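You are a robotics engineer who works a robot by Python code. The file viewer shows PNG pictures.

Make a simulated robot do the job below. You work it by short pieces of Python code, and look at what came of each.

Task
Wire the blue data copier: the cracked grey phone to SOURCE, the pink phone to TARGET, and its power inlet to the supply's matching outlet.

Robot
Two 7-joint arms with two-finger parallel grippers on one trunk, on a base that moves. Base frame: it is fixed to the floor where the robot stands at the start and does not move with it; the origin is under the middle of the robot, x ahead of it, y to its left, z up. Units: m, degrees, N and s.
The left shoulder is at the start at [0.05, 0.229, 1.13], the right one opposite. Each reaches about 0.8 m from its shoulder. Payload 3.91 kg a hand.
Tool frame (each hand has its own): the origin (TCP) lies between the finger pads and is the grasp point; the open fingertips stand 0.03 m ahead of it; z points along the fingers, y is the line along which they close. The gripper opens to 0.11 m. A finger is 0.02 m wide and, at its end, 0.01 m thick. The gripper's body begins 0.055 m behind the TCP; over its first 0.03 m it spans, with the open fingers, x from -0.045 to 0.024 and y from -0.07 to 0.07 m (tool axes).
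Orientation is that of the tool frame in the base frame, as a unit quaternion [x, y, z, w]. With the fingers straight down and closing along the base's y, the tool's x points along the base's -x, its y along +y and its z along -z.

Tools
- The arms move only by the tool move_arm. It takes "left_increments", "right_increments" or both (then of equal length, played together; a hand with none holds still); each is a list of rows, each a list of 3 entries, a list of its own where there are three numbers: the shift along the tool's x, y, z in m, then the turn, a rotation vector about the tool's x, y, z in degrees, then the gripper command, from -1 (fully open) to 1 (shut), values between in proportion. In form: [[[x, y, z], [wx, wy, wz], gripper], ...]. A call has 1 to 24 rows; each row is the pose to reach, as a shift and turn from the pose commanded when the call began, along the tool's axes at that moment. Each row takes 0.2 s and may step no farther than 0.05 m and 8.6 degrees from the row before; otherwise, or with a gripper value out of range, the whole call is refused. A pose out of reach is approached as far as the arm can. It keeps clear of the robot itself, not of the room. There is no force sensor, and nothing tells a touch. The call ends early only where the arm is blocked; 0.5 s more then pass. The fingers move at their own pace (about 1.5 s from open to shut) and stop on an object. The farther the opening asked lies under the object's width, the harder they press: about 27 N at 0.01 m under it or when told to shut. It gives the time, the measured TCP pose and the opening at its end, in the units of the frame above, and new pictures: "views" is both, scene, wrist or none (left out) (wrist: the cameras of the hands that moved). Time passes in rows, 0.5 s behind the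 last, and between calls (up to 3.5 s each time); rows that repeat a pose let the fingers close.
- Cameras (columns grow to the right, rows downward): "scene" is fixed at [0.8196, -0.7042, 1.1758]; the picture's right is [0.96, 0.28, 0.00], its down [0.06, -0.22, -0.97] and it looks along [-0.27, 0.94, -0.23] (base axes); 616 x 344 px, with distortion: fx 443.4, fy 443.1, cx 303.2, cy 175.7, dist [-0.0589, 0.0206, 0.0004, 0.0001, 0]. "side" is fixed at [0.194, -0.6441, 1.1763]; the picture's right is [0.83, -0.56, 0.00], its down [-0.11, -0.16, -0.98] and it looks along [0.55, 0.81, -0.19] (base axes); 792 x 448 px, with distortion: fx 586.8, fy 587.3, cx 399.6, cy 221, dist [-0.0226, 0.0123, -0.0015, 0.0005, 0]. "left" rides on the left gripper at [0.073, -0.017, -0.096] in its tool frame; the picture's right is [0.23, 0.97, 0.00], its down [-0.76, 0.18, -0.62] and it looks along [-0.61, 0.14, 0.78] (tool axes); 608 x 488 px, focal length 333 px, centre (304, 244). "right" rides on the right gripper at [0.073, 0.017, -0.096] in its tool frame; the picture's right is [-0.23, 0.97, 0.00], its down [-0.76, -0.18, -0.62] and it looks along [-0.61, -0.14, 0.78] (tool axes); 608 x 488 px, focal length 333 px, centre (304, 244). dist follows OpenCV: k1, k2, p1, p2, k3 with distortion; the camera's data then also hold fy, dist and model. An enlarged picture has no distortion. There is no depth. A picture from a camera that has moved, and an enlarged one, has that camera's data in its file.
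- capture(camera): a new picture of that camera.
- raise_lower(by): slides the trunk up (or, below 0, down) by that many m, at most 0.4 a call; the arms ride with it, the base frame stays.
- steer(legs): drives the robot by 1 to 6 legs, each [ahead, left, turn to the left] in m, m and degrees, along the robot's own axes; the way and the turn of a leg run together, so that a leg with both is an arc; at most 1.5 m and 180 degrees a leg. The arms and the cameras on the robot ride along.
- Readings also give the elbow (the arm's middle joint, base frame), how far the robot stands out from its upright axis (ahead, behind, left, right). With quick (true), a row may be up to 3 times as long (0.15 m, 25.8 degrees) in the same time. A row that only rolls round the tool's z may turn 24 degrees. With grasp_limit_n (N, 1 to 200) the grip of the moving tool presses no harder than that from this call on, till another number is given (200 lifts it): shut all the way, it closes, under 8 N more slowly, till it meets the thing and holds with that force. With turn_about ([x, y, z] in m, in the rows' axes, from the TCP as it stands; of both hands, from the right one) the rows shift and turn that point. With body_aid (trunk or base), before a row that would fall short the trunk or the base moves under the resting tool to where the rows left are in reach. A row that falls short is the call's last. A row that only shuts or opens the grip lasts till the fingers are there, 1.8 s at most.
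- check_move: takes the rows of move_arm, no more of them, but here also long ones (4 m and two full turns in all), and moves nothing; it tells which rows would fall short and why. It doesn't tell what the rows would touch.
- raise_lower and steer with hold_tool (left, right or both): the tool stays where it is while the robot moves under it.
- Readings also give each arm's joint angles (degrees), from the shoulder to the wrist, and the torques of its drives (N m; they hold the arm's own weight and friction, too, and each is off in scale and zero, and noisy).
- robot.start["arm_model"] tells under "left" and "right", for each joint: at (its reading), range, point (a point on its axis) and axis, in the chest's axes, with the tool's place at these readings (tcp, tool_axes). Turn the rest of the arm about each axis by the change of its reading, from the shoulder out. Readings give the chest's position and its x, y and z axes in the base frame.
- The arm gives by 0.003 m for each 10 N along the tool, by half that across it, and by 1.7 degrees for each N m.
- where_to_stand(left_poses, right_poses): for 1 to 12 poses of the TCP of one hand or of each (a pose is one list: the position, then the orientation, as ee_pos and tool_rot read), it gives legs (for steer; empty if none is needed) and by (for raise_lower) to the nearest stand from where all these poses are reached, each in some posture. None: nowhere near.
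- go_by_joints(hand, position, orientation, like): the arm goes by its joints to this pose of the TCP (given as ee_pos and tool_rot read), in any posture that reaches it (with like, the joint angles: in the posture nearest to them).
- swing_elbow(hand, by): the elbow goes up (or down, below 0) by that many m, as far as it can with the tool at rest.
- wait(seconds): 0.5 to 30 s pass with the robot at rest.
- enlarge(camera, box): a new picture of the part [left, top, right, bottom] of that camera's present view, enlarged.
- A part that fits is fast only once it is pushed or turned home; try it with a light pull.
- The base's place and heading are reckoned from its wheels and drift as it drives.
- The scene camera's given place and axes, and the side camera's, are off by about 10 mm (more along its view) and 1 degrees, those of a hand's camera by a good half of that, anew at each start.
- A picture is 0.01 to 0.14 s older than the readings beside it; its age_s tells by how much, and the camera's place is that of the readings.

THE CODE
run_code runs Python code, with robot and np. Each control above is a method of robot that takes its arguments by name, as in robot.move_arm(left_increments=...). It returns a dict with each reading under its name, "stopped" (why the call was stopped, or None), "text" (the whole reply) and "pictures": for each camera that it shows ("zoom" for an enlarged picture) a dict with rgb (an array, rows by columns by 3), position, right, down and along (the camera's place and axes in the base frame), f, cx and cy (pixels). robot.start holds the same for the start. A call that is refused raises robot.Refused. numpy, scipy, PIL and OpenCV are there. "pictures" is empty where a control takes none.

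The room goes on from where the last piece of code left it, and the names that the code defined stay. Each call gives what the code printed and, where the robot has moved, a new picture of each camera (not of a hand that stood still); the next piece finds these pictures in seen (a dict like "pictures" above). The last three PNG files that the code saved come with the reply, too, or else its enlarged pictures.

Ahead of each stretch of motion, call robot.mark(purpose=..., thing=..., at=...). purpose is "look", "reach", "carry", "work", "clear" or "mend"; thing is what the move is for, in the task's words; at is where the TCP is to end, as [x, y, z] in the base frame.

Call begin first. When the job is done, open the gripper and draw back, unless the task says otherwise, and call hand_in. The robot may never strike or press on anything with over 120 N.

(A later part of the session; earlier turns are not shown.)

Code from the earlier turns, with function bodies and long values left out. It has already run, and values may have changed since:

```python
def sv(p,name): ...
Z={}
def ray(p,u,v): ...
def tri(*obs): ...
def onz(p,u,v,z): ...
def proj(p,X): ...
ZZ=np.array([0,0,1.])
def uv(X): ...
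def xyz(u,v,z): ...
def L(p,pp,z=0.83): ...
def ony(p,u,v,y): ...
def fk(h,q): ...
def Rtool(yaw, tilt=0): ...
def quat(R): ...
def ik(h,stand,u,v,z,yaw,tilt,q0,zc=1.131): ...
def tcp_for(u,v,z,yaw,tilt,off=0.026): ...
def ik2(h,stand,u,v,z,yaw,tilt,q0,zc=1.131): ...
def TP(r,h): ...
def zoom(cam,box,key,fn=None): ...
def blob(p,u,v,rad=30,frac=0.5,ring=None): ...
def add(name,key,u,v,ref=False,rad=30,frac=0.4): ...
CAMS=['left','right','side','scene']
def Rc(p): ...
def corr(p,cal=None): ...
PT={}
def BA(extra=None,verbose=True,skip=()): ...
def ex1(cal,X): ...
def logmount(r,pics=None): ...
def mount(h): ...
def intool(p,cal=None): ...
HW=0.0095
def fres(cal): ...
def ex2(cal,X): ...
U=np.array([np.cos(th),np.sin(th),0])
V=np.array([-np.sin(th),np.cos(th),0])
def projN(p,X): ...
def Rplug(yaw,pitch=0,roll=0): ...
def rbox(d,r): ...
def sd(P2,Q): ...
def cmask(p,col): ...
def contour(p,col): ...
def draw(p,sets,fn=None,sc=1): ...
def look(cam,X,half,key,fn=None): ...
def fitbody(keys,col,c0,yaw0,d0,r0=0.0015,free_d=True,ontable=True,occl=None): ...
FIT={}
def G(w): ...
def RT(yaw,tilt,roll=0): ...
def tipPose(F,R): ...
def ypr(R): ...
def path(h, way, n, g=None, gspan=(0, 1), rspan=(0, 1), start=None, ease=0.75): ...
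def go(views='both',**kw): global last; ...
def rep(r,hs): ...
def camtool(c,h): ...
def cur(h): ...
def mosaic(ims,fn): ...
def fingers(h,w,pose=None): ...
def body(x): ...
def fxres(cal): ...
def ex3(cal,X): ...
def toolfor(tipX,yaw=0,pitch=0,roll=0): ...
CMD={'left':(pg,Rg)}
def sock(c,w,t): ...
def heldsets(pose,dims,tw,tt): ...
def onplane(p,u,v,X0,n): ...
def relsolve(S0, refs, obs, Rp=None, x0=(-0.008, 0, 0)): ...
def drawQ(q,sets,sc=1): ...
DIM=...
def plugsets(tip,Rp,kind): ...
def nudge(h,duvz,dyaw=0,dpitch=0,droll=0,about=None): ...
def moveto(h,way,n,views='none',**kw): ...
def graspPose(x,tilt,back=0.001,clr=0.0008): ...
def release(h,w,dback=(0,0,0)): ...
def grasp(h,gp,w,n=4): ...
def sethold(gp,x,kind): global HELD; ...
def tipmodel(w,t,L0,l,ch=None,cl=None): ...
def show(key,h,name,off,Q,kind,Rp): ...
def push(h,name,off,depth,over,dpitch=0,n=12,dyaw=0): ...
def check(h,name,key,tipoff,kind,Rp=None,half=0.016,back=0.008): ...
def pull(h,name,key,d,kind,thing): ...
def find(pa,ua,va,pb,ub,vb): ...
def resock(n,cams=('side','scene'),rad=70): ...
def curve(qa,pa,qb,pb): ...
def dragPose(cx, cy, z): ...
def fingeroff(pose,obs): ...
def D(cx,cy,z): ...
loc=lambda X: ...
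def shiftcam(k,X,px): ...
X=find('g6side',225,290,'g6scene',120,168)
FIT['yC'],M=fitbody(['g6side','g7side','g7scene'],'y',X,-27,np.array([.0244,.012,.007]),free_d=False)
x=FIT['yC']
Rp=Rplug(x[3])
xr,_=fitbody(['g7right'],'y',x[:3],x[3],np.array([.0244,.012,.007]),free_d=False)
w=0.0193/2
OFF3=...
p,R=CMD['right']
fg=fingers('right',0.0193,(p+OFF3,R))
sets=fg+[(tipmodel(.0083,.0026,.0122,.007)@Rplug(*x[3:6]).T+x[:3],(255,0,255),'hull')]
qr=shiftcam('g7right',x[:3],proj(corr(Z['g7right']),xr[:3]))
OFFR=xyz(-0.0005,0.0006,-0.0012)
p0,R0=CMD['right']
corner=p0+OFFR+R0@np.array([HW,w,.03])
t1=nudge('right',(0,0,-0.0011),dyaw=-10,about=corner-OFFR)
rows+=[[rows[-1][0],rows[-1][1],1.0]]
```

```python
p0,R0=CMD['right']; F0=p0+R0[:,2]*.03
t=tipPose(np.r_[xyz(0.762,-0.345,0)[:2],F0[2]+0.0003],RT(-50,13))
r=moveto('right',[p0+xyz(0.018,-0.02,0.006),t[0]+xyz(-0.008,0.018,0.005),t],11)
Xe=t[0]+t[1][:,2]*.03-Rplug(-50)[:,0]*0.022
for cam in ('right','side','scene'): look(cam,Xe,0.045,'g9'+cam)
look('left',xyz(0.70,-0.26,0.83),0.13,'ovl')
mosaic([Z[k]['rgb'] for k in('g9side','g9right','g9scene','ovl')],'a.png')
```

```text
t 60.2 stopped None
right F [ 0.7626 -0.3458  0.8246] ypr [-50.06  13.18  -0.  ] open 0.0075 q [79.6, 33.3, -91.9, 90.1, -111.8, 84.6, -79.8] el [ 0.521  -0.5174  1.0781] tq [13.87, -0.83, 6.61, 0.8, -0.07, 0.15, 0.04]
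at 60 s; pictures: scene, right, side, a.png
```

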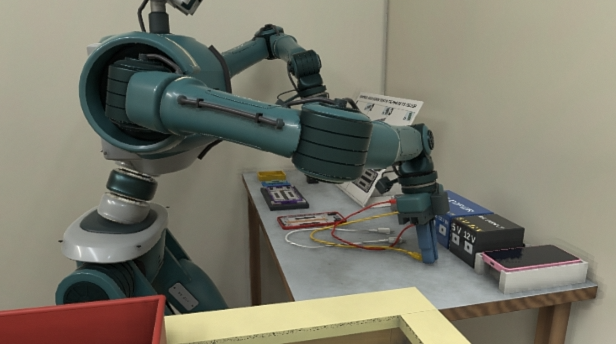

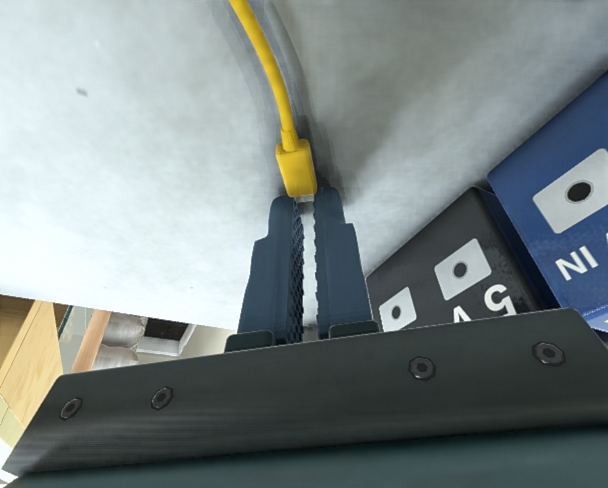

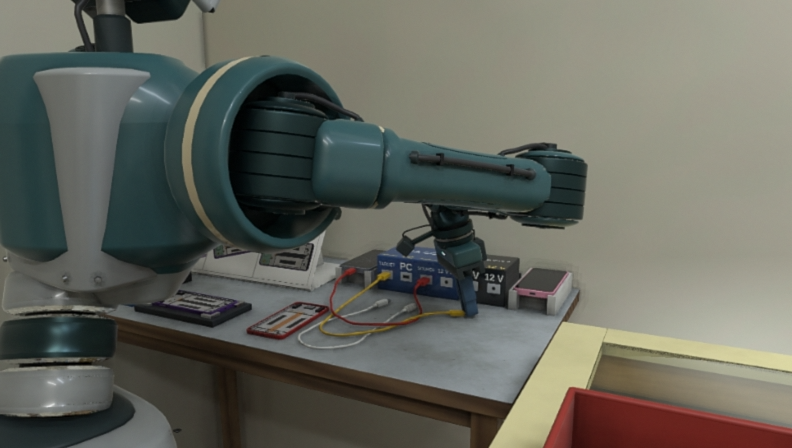

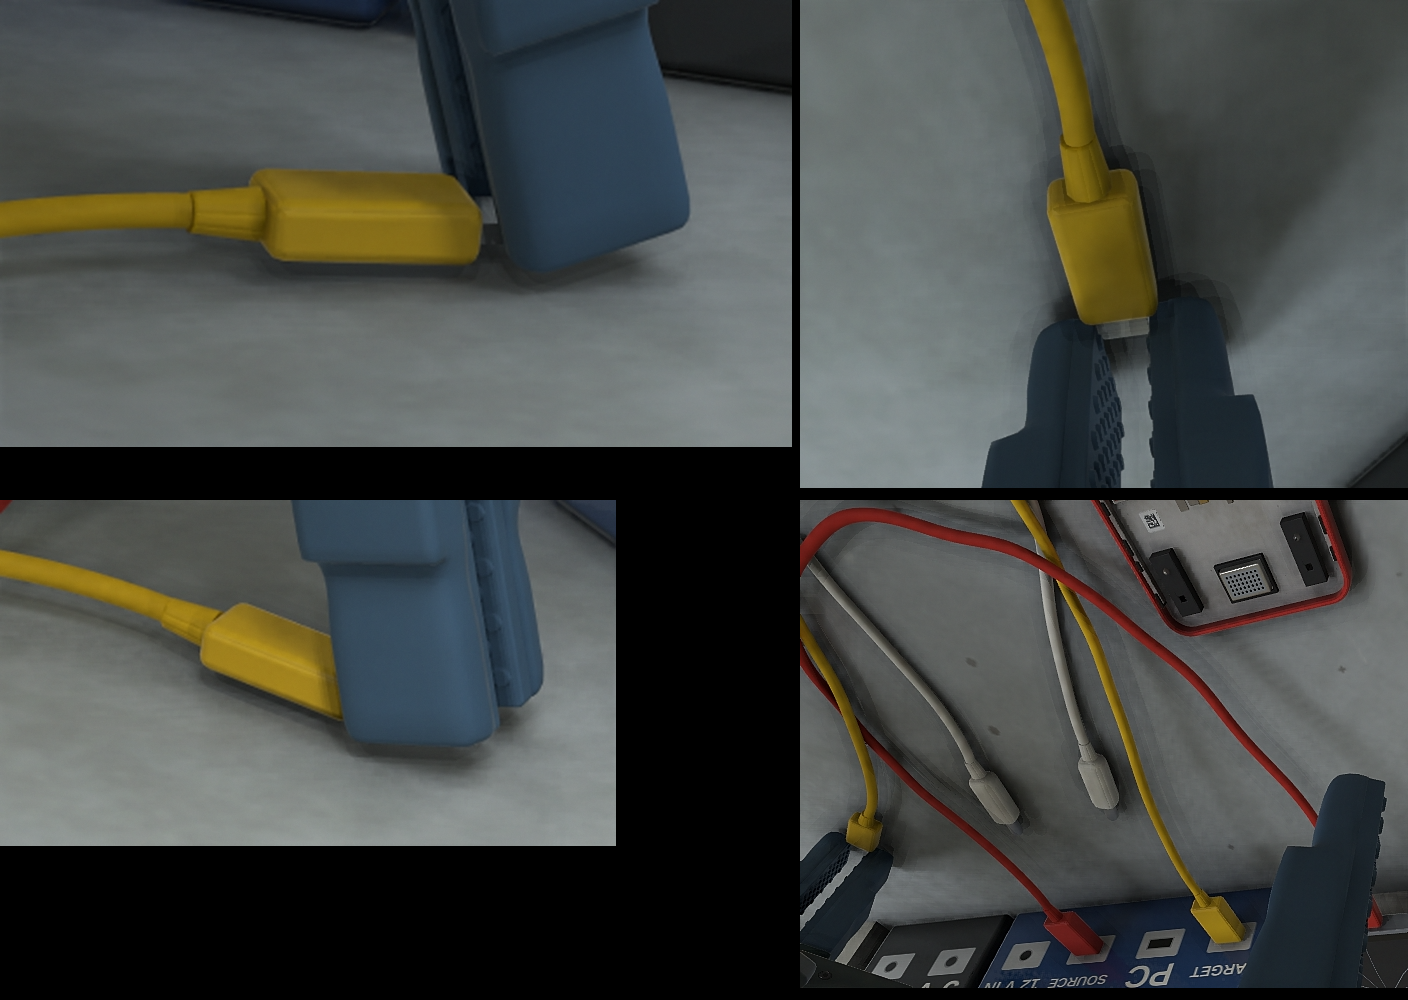

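```python
release('right',0.030)
for cam in ('right','side','scene'): look(cam,Xe,0.04,'g10'+cam)
FIT['yC'],M=fitbody(['g10side','g10scene'],'y',np.r_[Xe[:2],0.8235],-50,np.array([.0244,.012,.007]),free_d=False)
xr,_=fitbody(['g10right'],'y',FIT['yC'][:3],FIT['yC'][3],np.array([.0244,.012,.007]),free_d=False)
fg=fingers('right',0.030,(CMD['right'][0]+OFFR,CMD['right'][1]))
mosaic([draw(Z['g10'+c],[(M,(0,255,0),'hull')]+fg) for c in('side','right','scene')],'a.png')
```

```text
t 60.9 stopped None
right F [ 0.7619 -0.3433  0.8249] ypr [-50.06  13.18  -0.  ] open 0.0303 q [79.6, 33.3, -91.9, 90.2, -111.8, 84.7, -79.6] el [ 0.521  -0.5174  1.0781] tq [14.31, 0.59, 6.28, 0.97, -0.15, 0.04, -0.04]
centre [ 0.746  -0.3235  0.8224] ypr [-50.2  -2.1  -1.2] dims [24.4 12.   7.   1.6] rms [0.1, 0.15]
centre [ 0.7478 -0.3253  0.8214] ypr [-50.2  -1.    0.1] dims [24.4 12.   7.   1.5] rms [0.09]
at 61 s; pictures: scene, right, side, a.png
```

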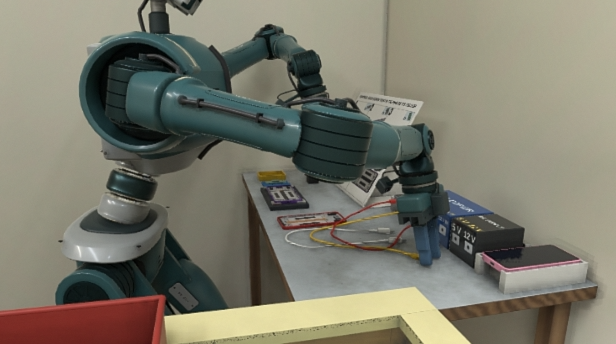

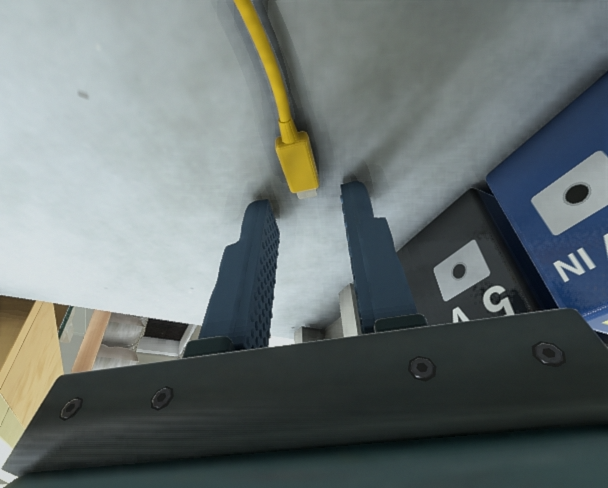

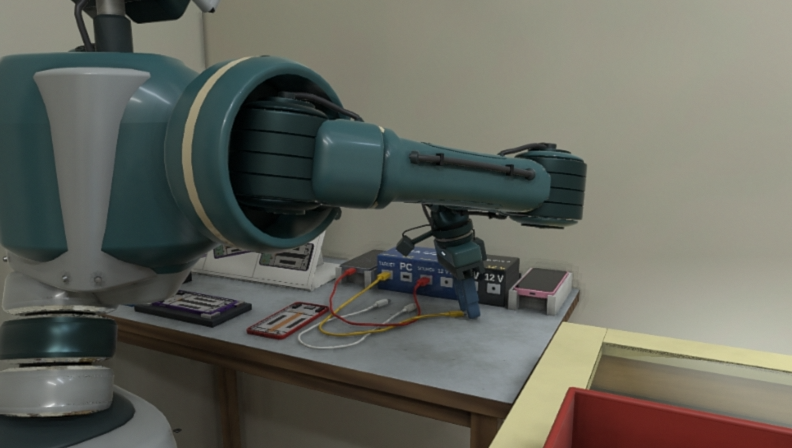

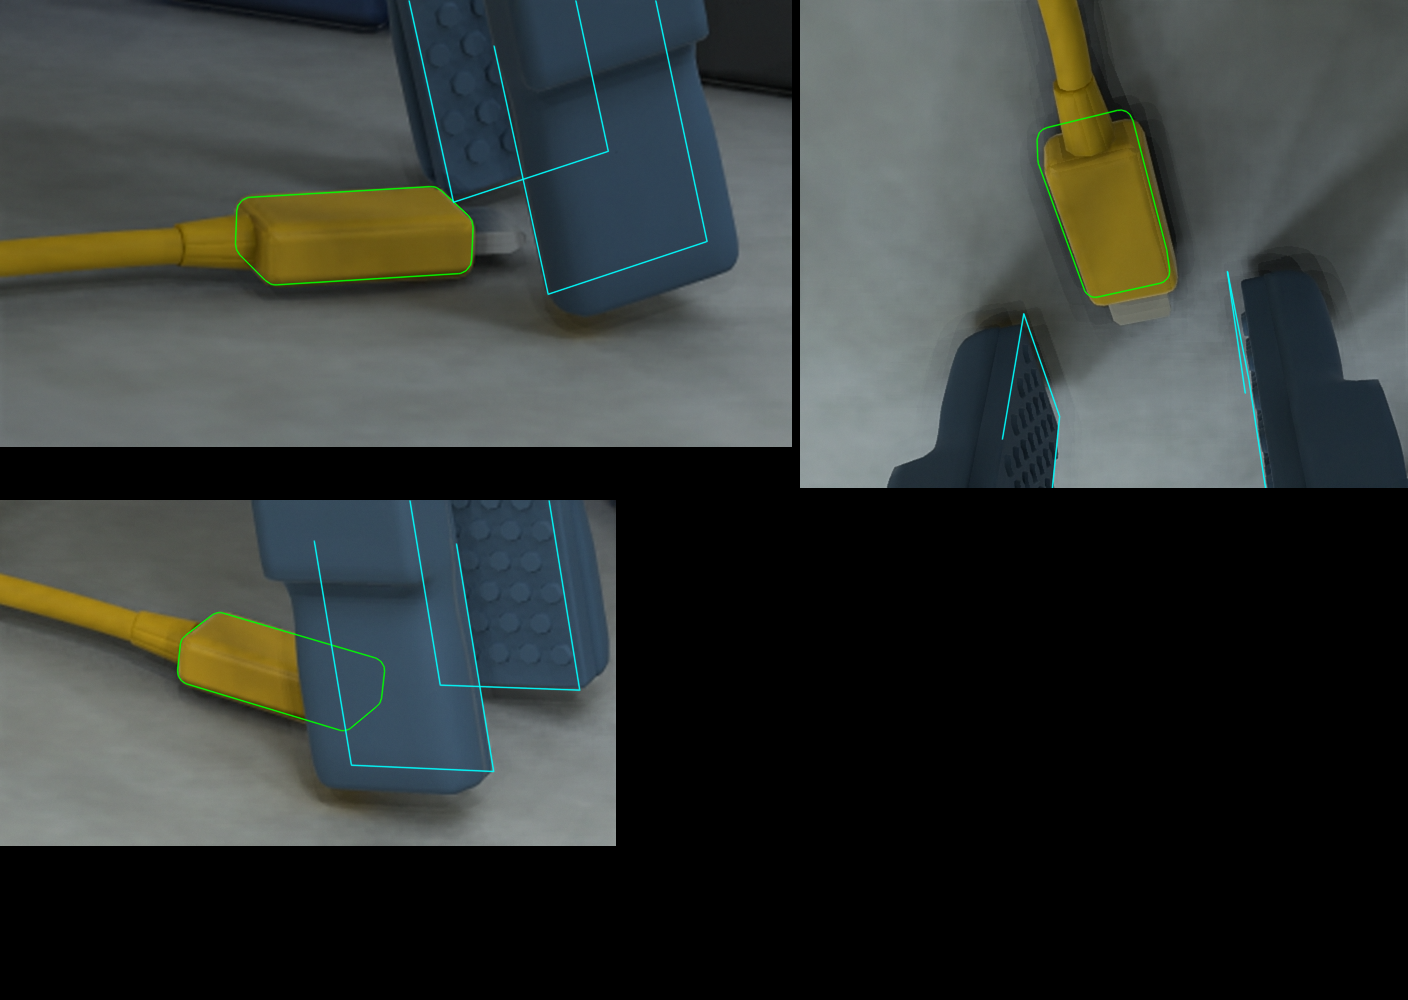

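```python
x=FIT['yC']; gp0=graspPose(x,13,back=0.0012,clr=0.0008); gp=(gp0[0]-OFFR,gp0[1])
robot.mark(purpose='reach',thing='body of the small plug of the yellow lead, for the pink phone',at=list(map(float,gp[0])))
rows=path('right',[gp],5,g=G(0.026),start=CMD['right']); rows+=[rows[-1]]+[[rows[-1][0],rows[-1][1],1.0]]
r=go(views='none',right=rows,grasp_limit_n=200); CMD['right']=gp; sethold(gp0,x,'C')
for cam in ('right','side','scene'): look(cam,x[:3]+ZZ*0.003,0.03,'h4'+cam)
fg=fingers('right',r['right_opening'],gp0)
mosaic([draw(Z['h4'+c],heldsets(gp0,DIM['C']['d'],.0083,.0026)+fg) for c in('side','right','scene')],'a.png')
```

```text
t 62.9 stopped None
right F [ 0.7453 -0.3226  0.823 ] ypr [-50.19  13.16   0.13] open 0.0116 q [79.2, 32.4, -92.2, 94.4, -112.5, 86.1, -74.6] el [ 0.5252 -0.5144  1.0798] tq [13.35, -0.22, 6.38, 0.85, -0.12, 0.1, -0.02]
at 63 s; pictures: scene, right, side, a.png
```

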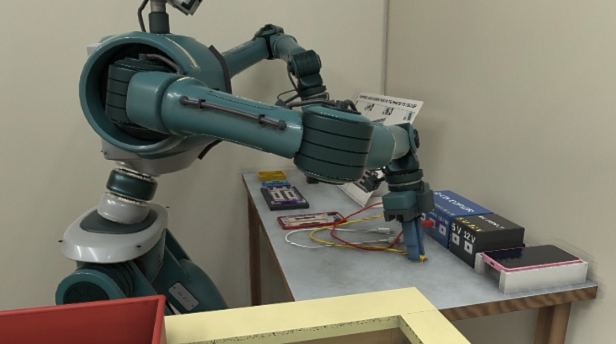

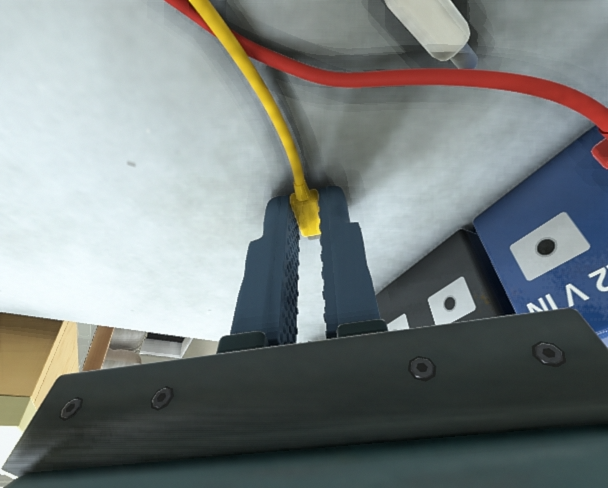

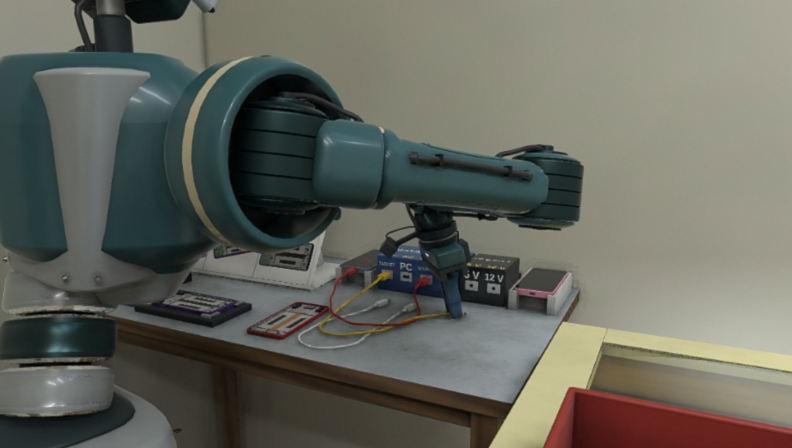

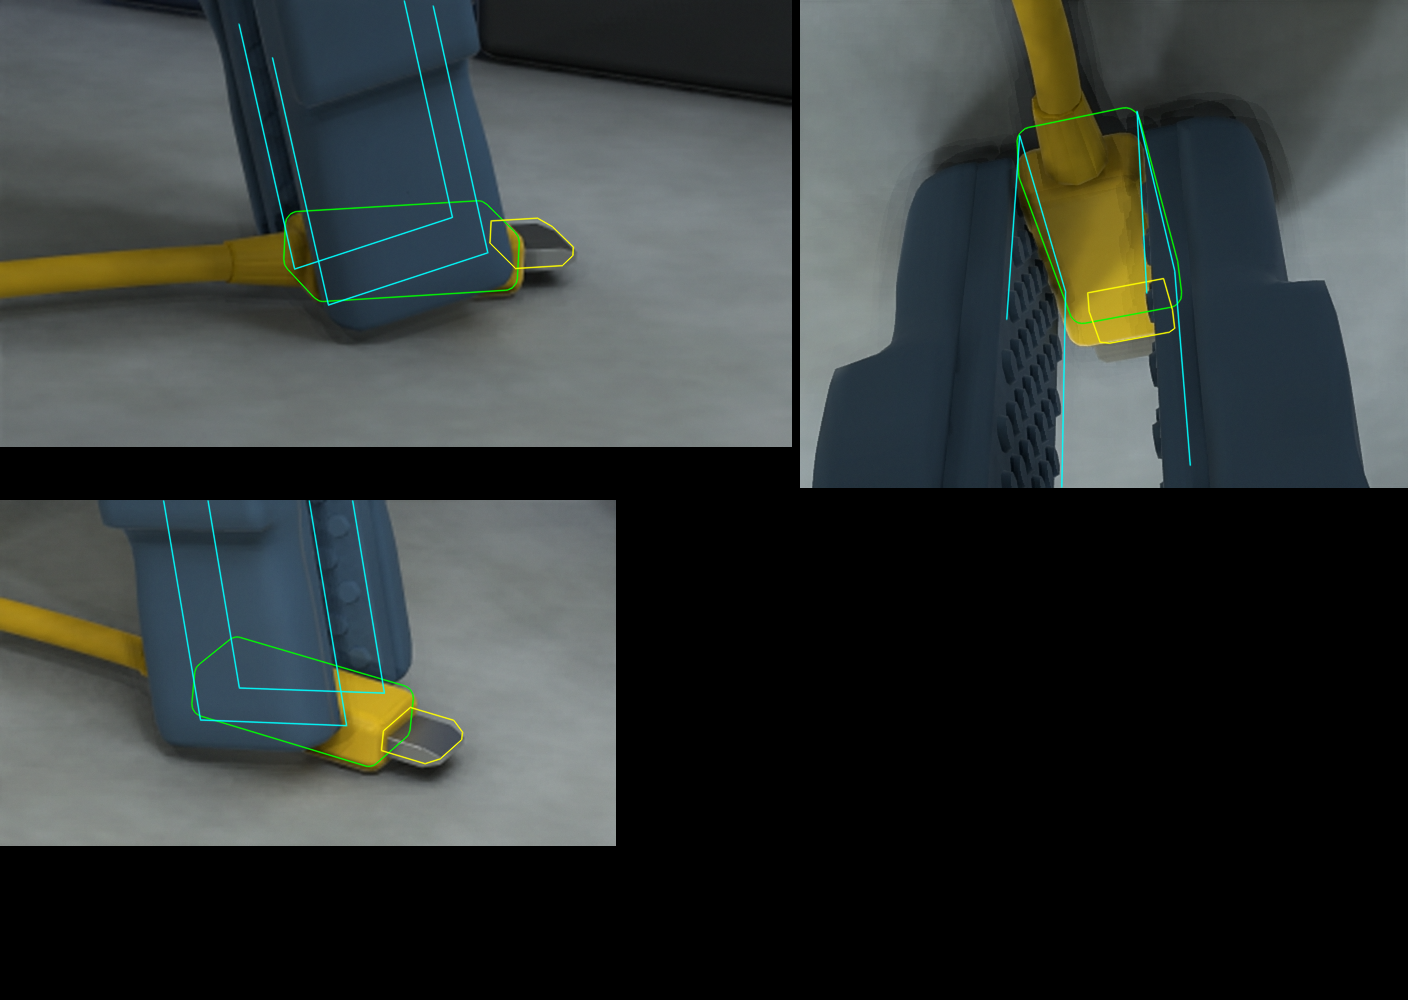

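```python
t0=toolfor(PT['pink']+xyz(-0.005,0,0.0004),yaw=0,pitch=0.3); tgt=(t0[0]-OFFR,t0[1]); p0,R0=CMD['right']
robot.mark(purpose='carry',thing='small plug of the yellow lead to the pink phone',at=list(map(float,tgt[0])))
way=[p0+xyz(0.004,-0.03,0.028),xyz(0.752,-0.436,0.883),tgt]
rows=path('right',way,14,rspan=(0.1,0.9),start=CMD['right']); print(robot.check_move(right_increments=rows)['text'])
r=go(right=rows); CMD['right']=tgt
check('right','pink','m1',(-0.005,0,0),'C')
```

```text
every row is in reach
t 66.1 stopped None
right F [ 0.7981 -0.437   0.8527] ypr [ 0.11 15.39 -0.33] open 0.0116 q [82.2, 46.7, -90.2, 85.3, -103.4, 70.4, -148.1] el [ 0.4718 -0.5708  1.0982] tq [13.33, -0.01, 6.84, 0.59, -0.12, -0.31, 0.02]
   by cam F [ 0.7984 -0.4376  0.8541] [ 0.15 15.56 -0.3 ]
at 66 s; pictures: scene, right, side, a.png, b.png
```

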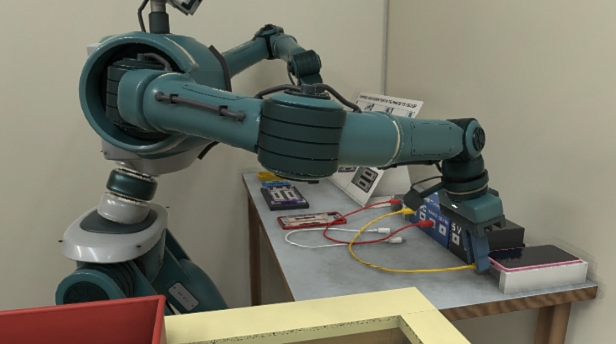

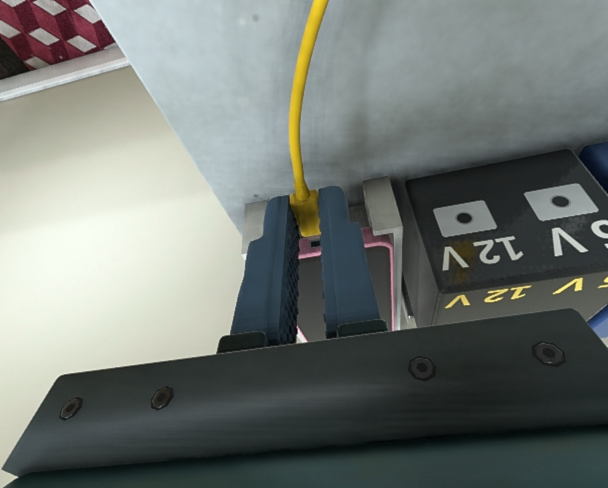

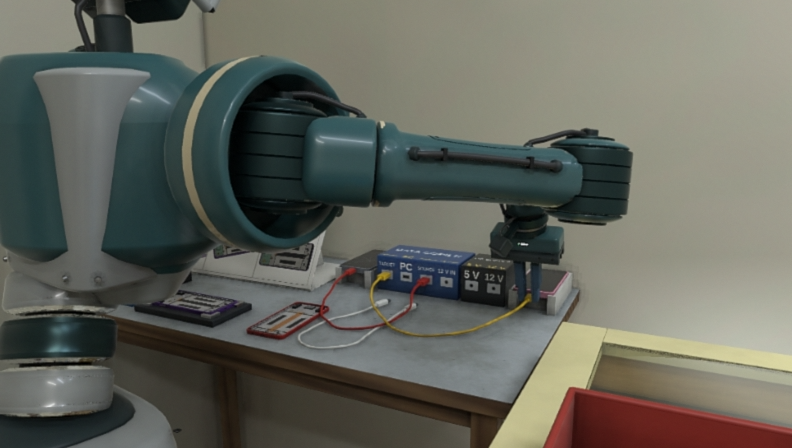

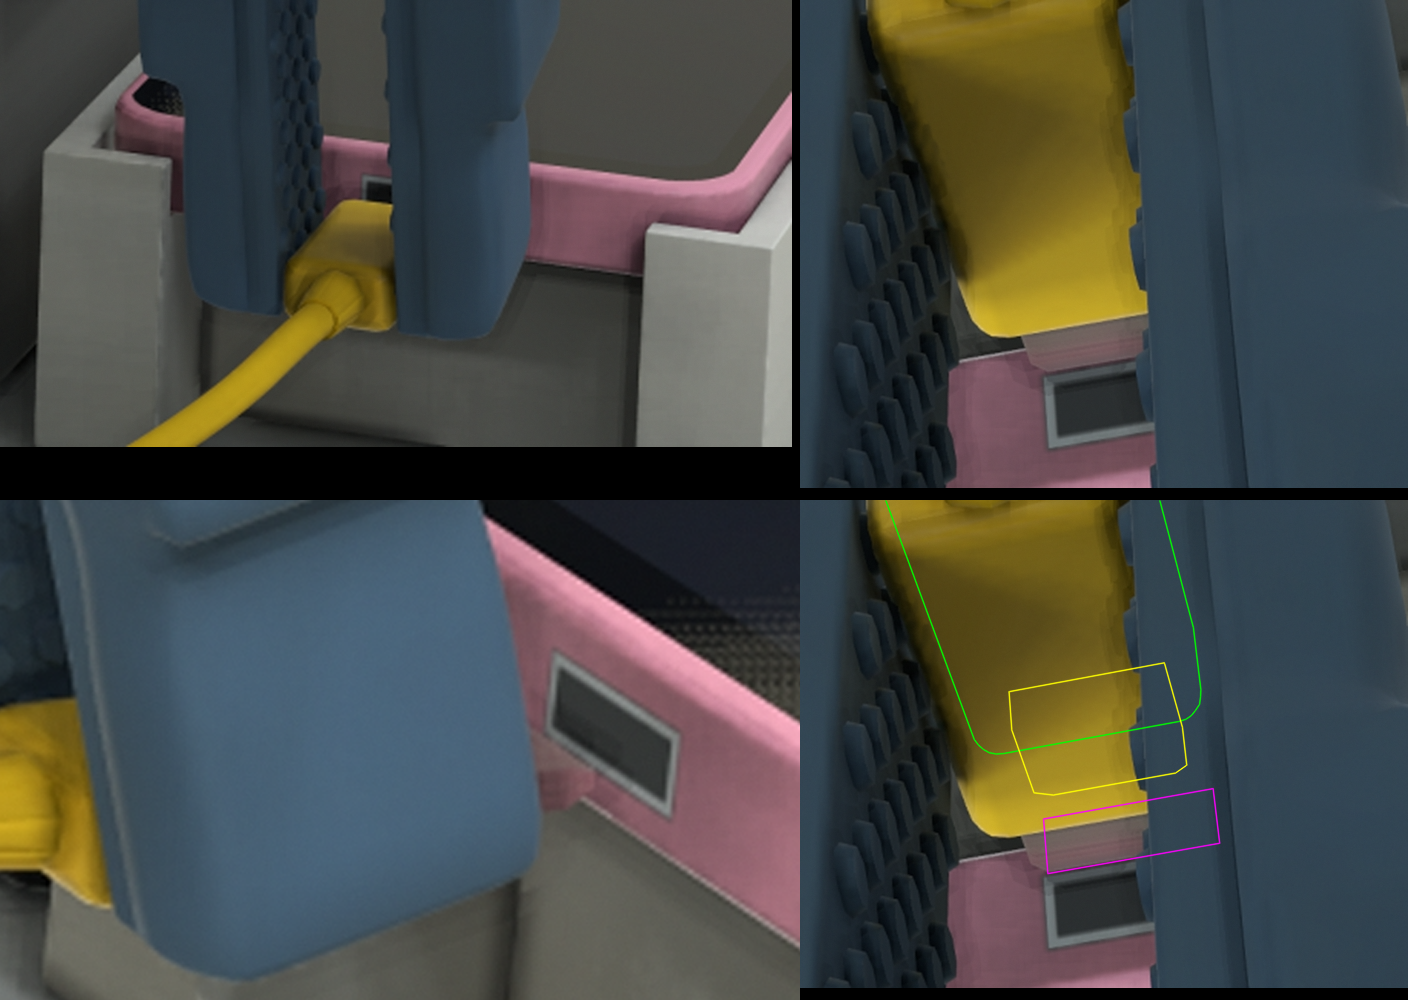

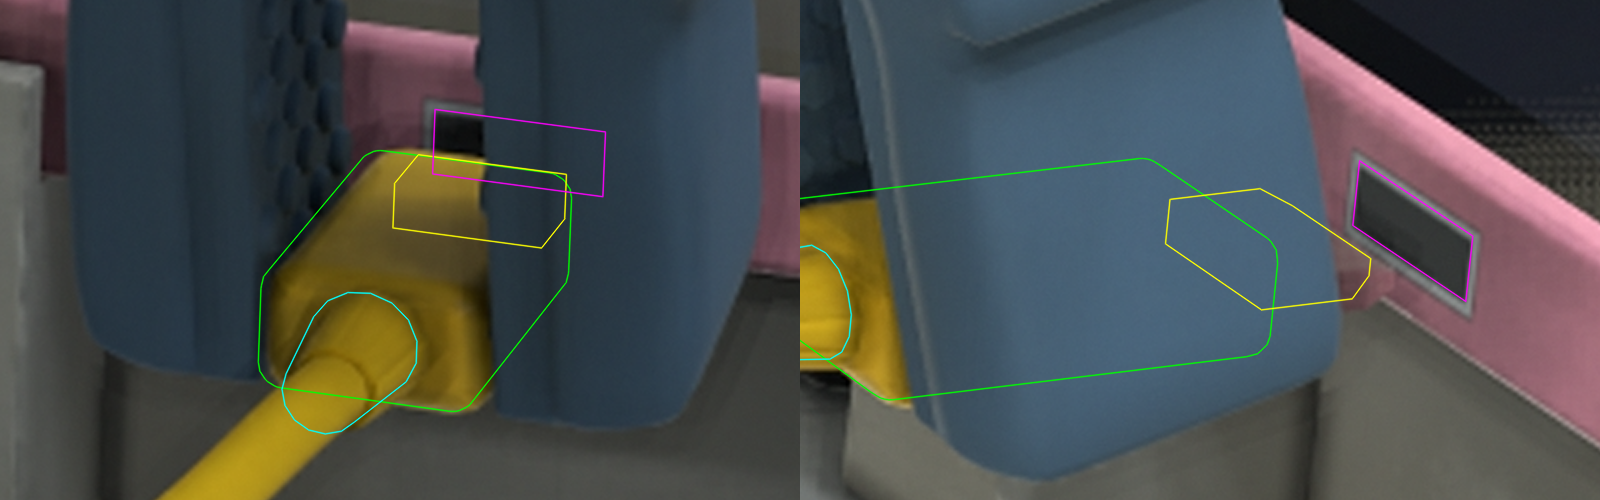

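```python
refs={'m1right':[((0,-.0048,-.0019),(252,381)),((0,-.0048,.0019),(256,438))],'m1scene':[((0,0,0),(381,166.5))]}
off,Q=relsolve(PT['pink'],refs,[('m1right',(-.0015,-.00415,.0013),(233,364)),('m1scene',(0,-.00335,0),(372,191))],Rplug(0,0))
show('m1','right','pink',off,Q,'C',Rplug(0,0))
```

```text
m1right shift mm [0.48 3.51]
m1scene shift mm [0.03 0.17]
tip - socket (u,v,z) mm [-3.96 -0.71 -0.51] res [-0.   -0.01  0.   -0.01]
at 66 s; pictures: a.png
```

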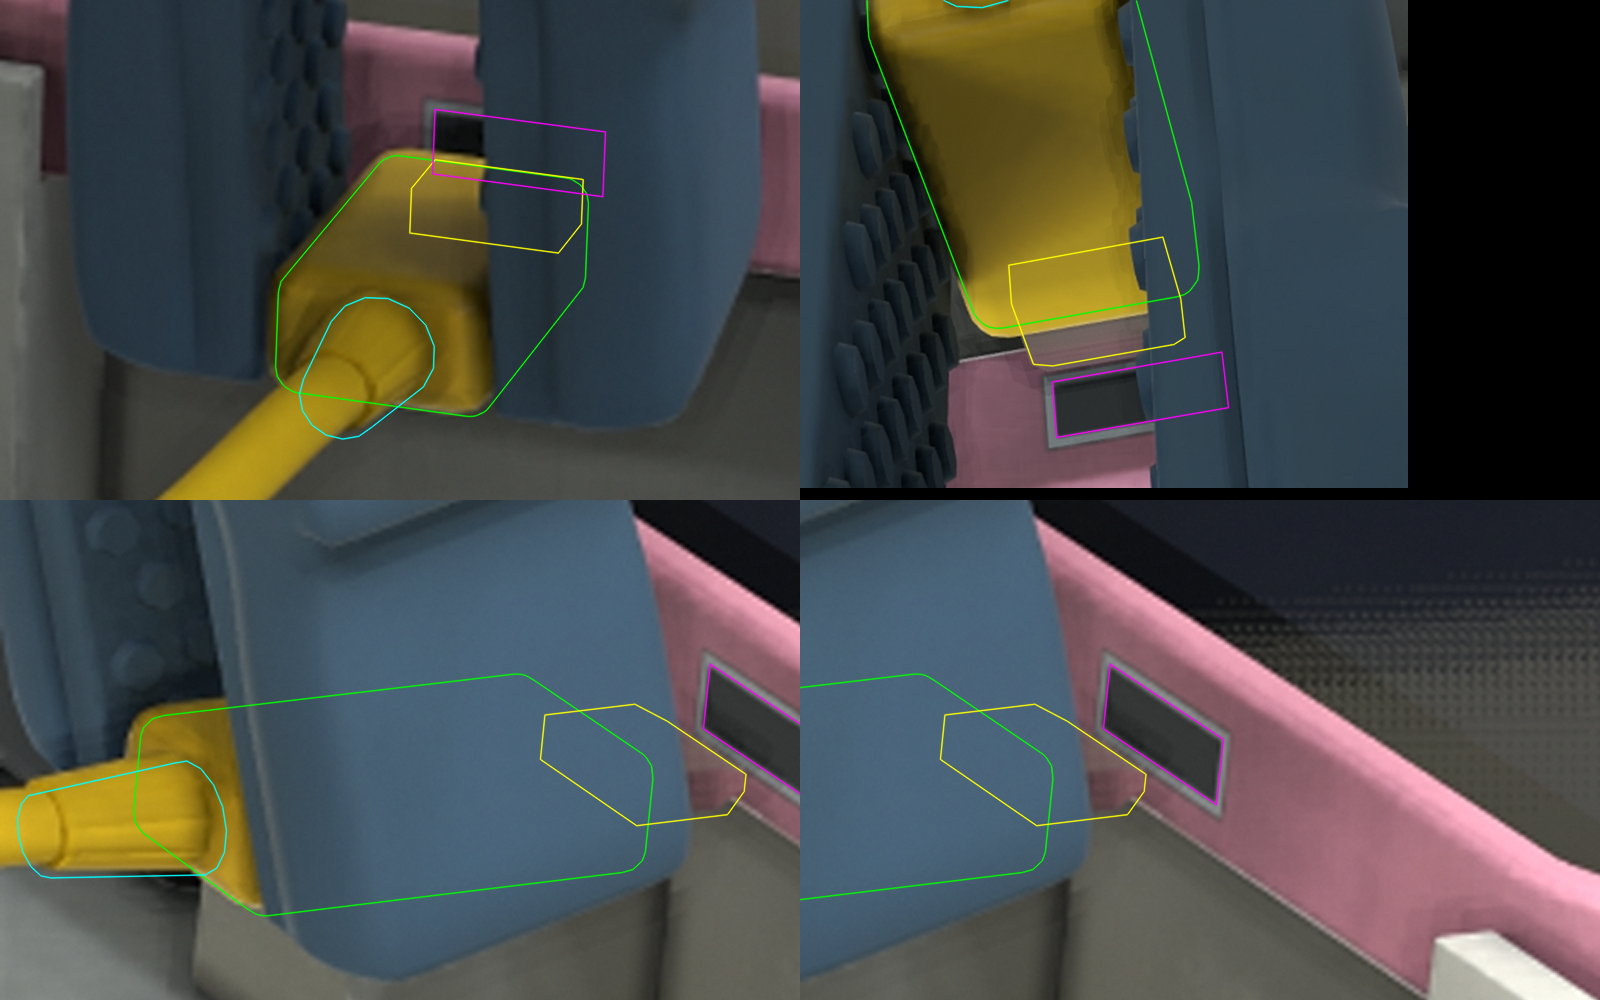

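```python
robot.mark(purpose='work',thing='push the yellow lead into the pink phone',at=list(map(float,CMD['right'][0]+U*0.011)))
r=push('right','pink',(-0.004,-0.00055,-0.0003),0.007,0.0078,dpitch=0.5,n=10)
check('right','pink','m2',(0.007,0,0),'C')
```

```text
t 68.3 stopped None
right F [ 0.8096 -0.4364  0.8535] ypr [ 0.04 14.74 -0.03] open 0.0116 q [82.1, 44.1, -89.8, 80.6, -101.9, 70.9, -150.7] el [ 0.4833 -0.5596  1.0976] tq [17.44, -1.9, 8.43, -1.52, -1.56, -3.48, 0.03]
cmd [ 0.8161 -0.4369  0.8518] [ 0.     15.8911  0.    ]
at 68 s; pictures: scene, right, side, a.png, b.png
```

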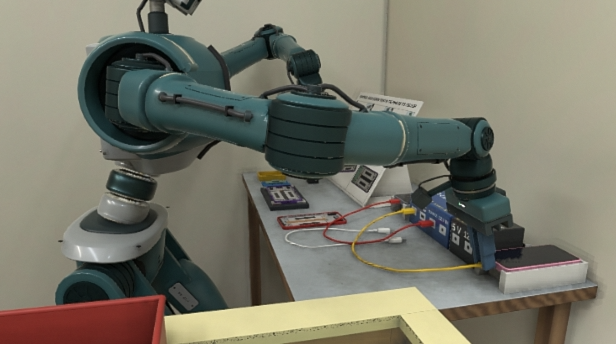

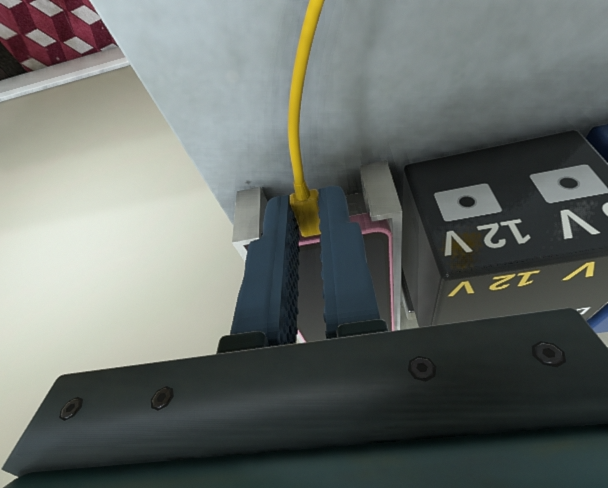

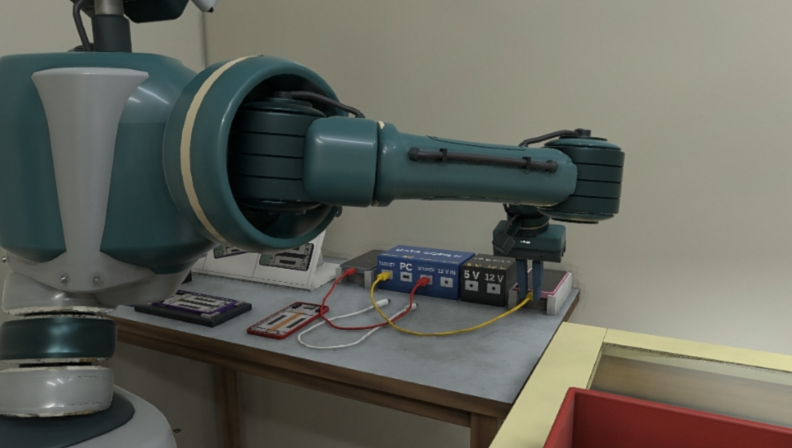

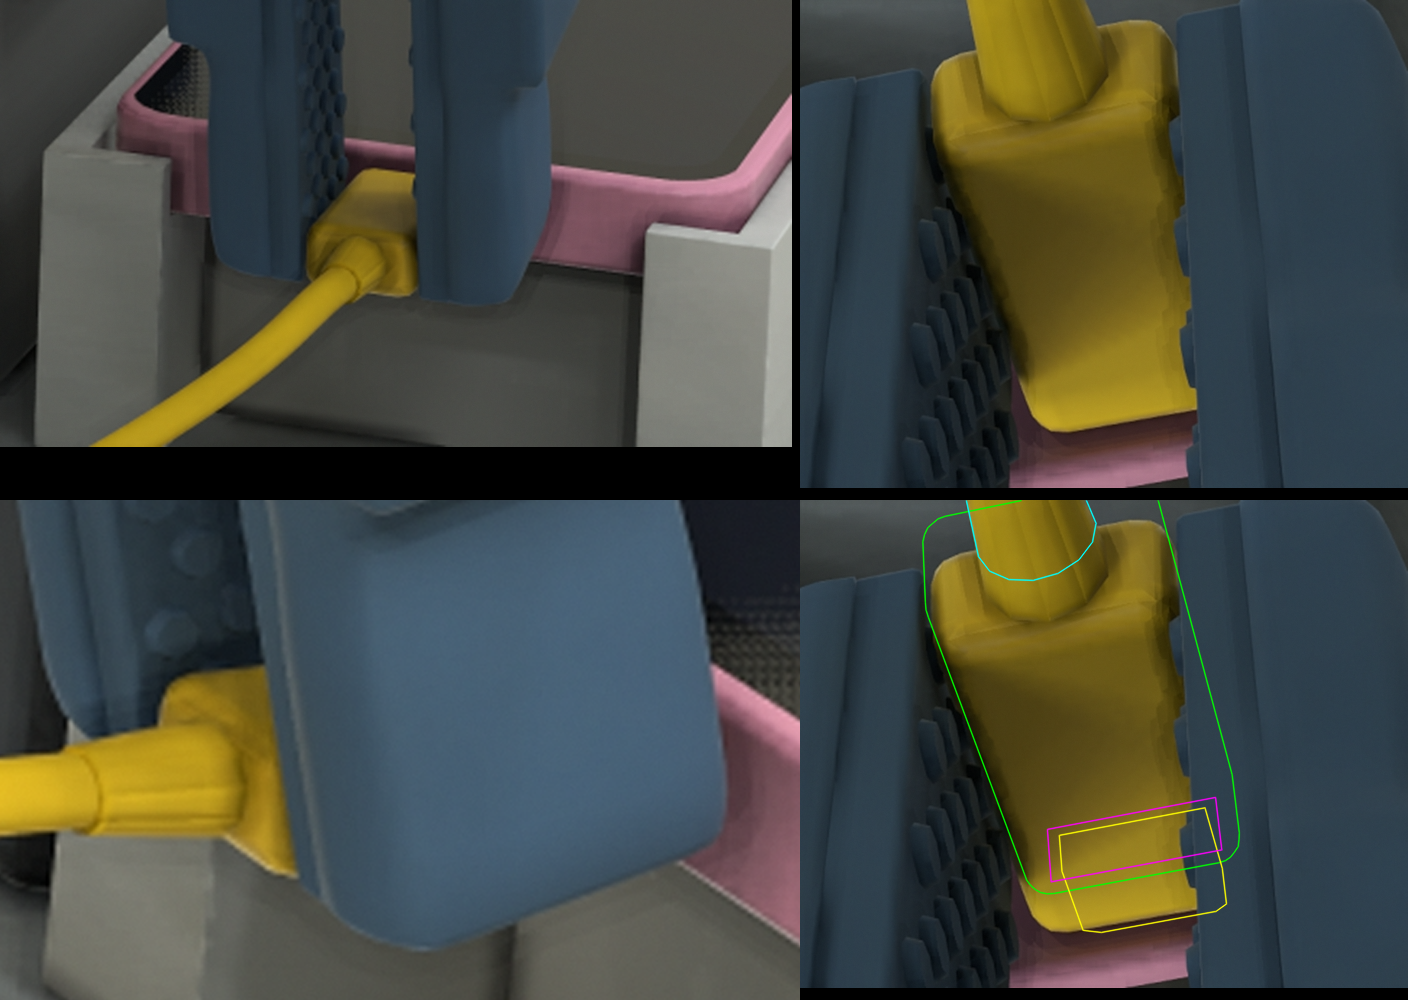

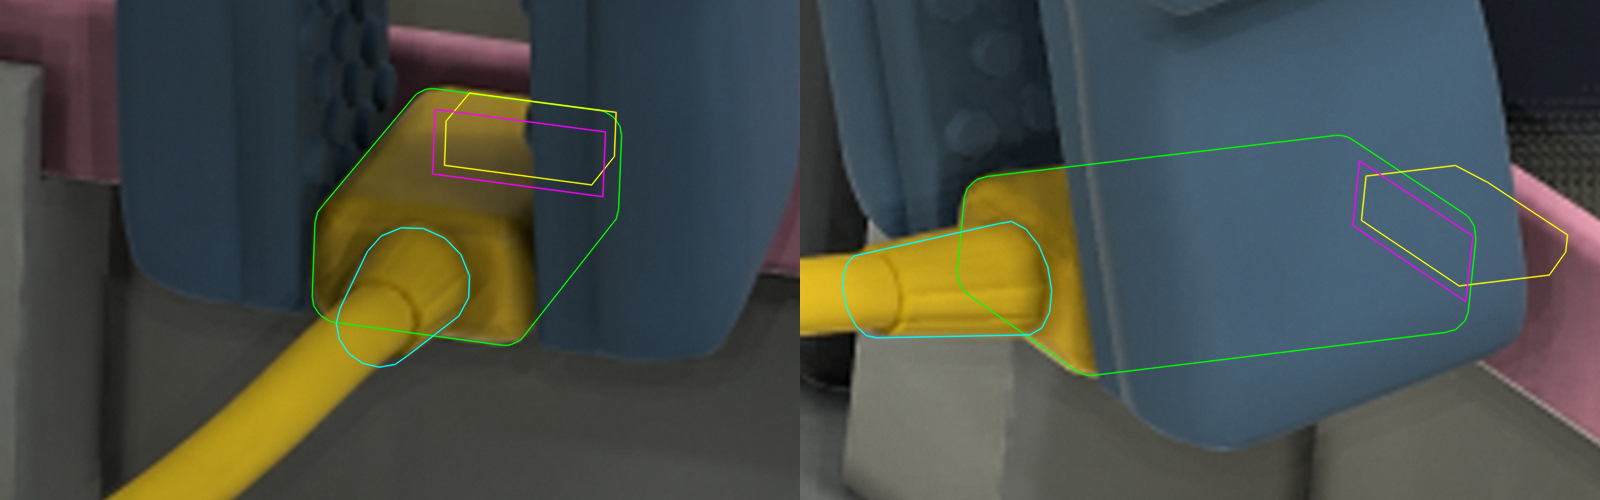

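```python
r=pull('right','pink','m3',0.010,'C','the yellow lead at the pink phone')
look('side',xyz(0.72,-0.24,0.83),0.13,'ovs'); look('scene',xyz(0.72,-0.24,0.83),0.12,'ovc'); look('left',xyz(0.72,-0.22,0.83),0.13,'ovl'); look('left',xyz(0.745,-0.215,0.83),0.06,'ovl2')
mosaic([Z[k]['rgb'] for k in('ovs','ovl','ovc','ovl2')],'c.png')
```

```text
t 69.3 stopped None
right F [ 0.8092 -0.4366  0.8527] ypr [ 0.08 16.1   0.08] open 0.0116 q [82.0, 45.4, -89.8, 82.9, -103.1, 69.8, -149.2] el [ 0.475  -0.5653  1.0969] tq [13.13, 1.34, 6.18, 0.96, 0.07, 0.1, 0.04]
cmd [ 0.8061 -0.4369  0.8518]
at 69 s; pictures: scene, side, a.png, b.png, c.png
```

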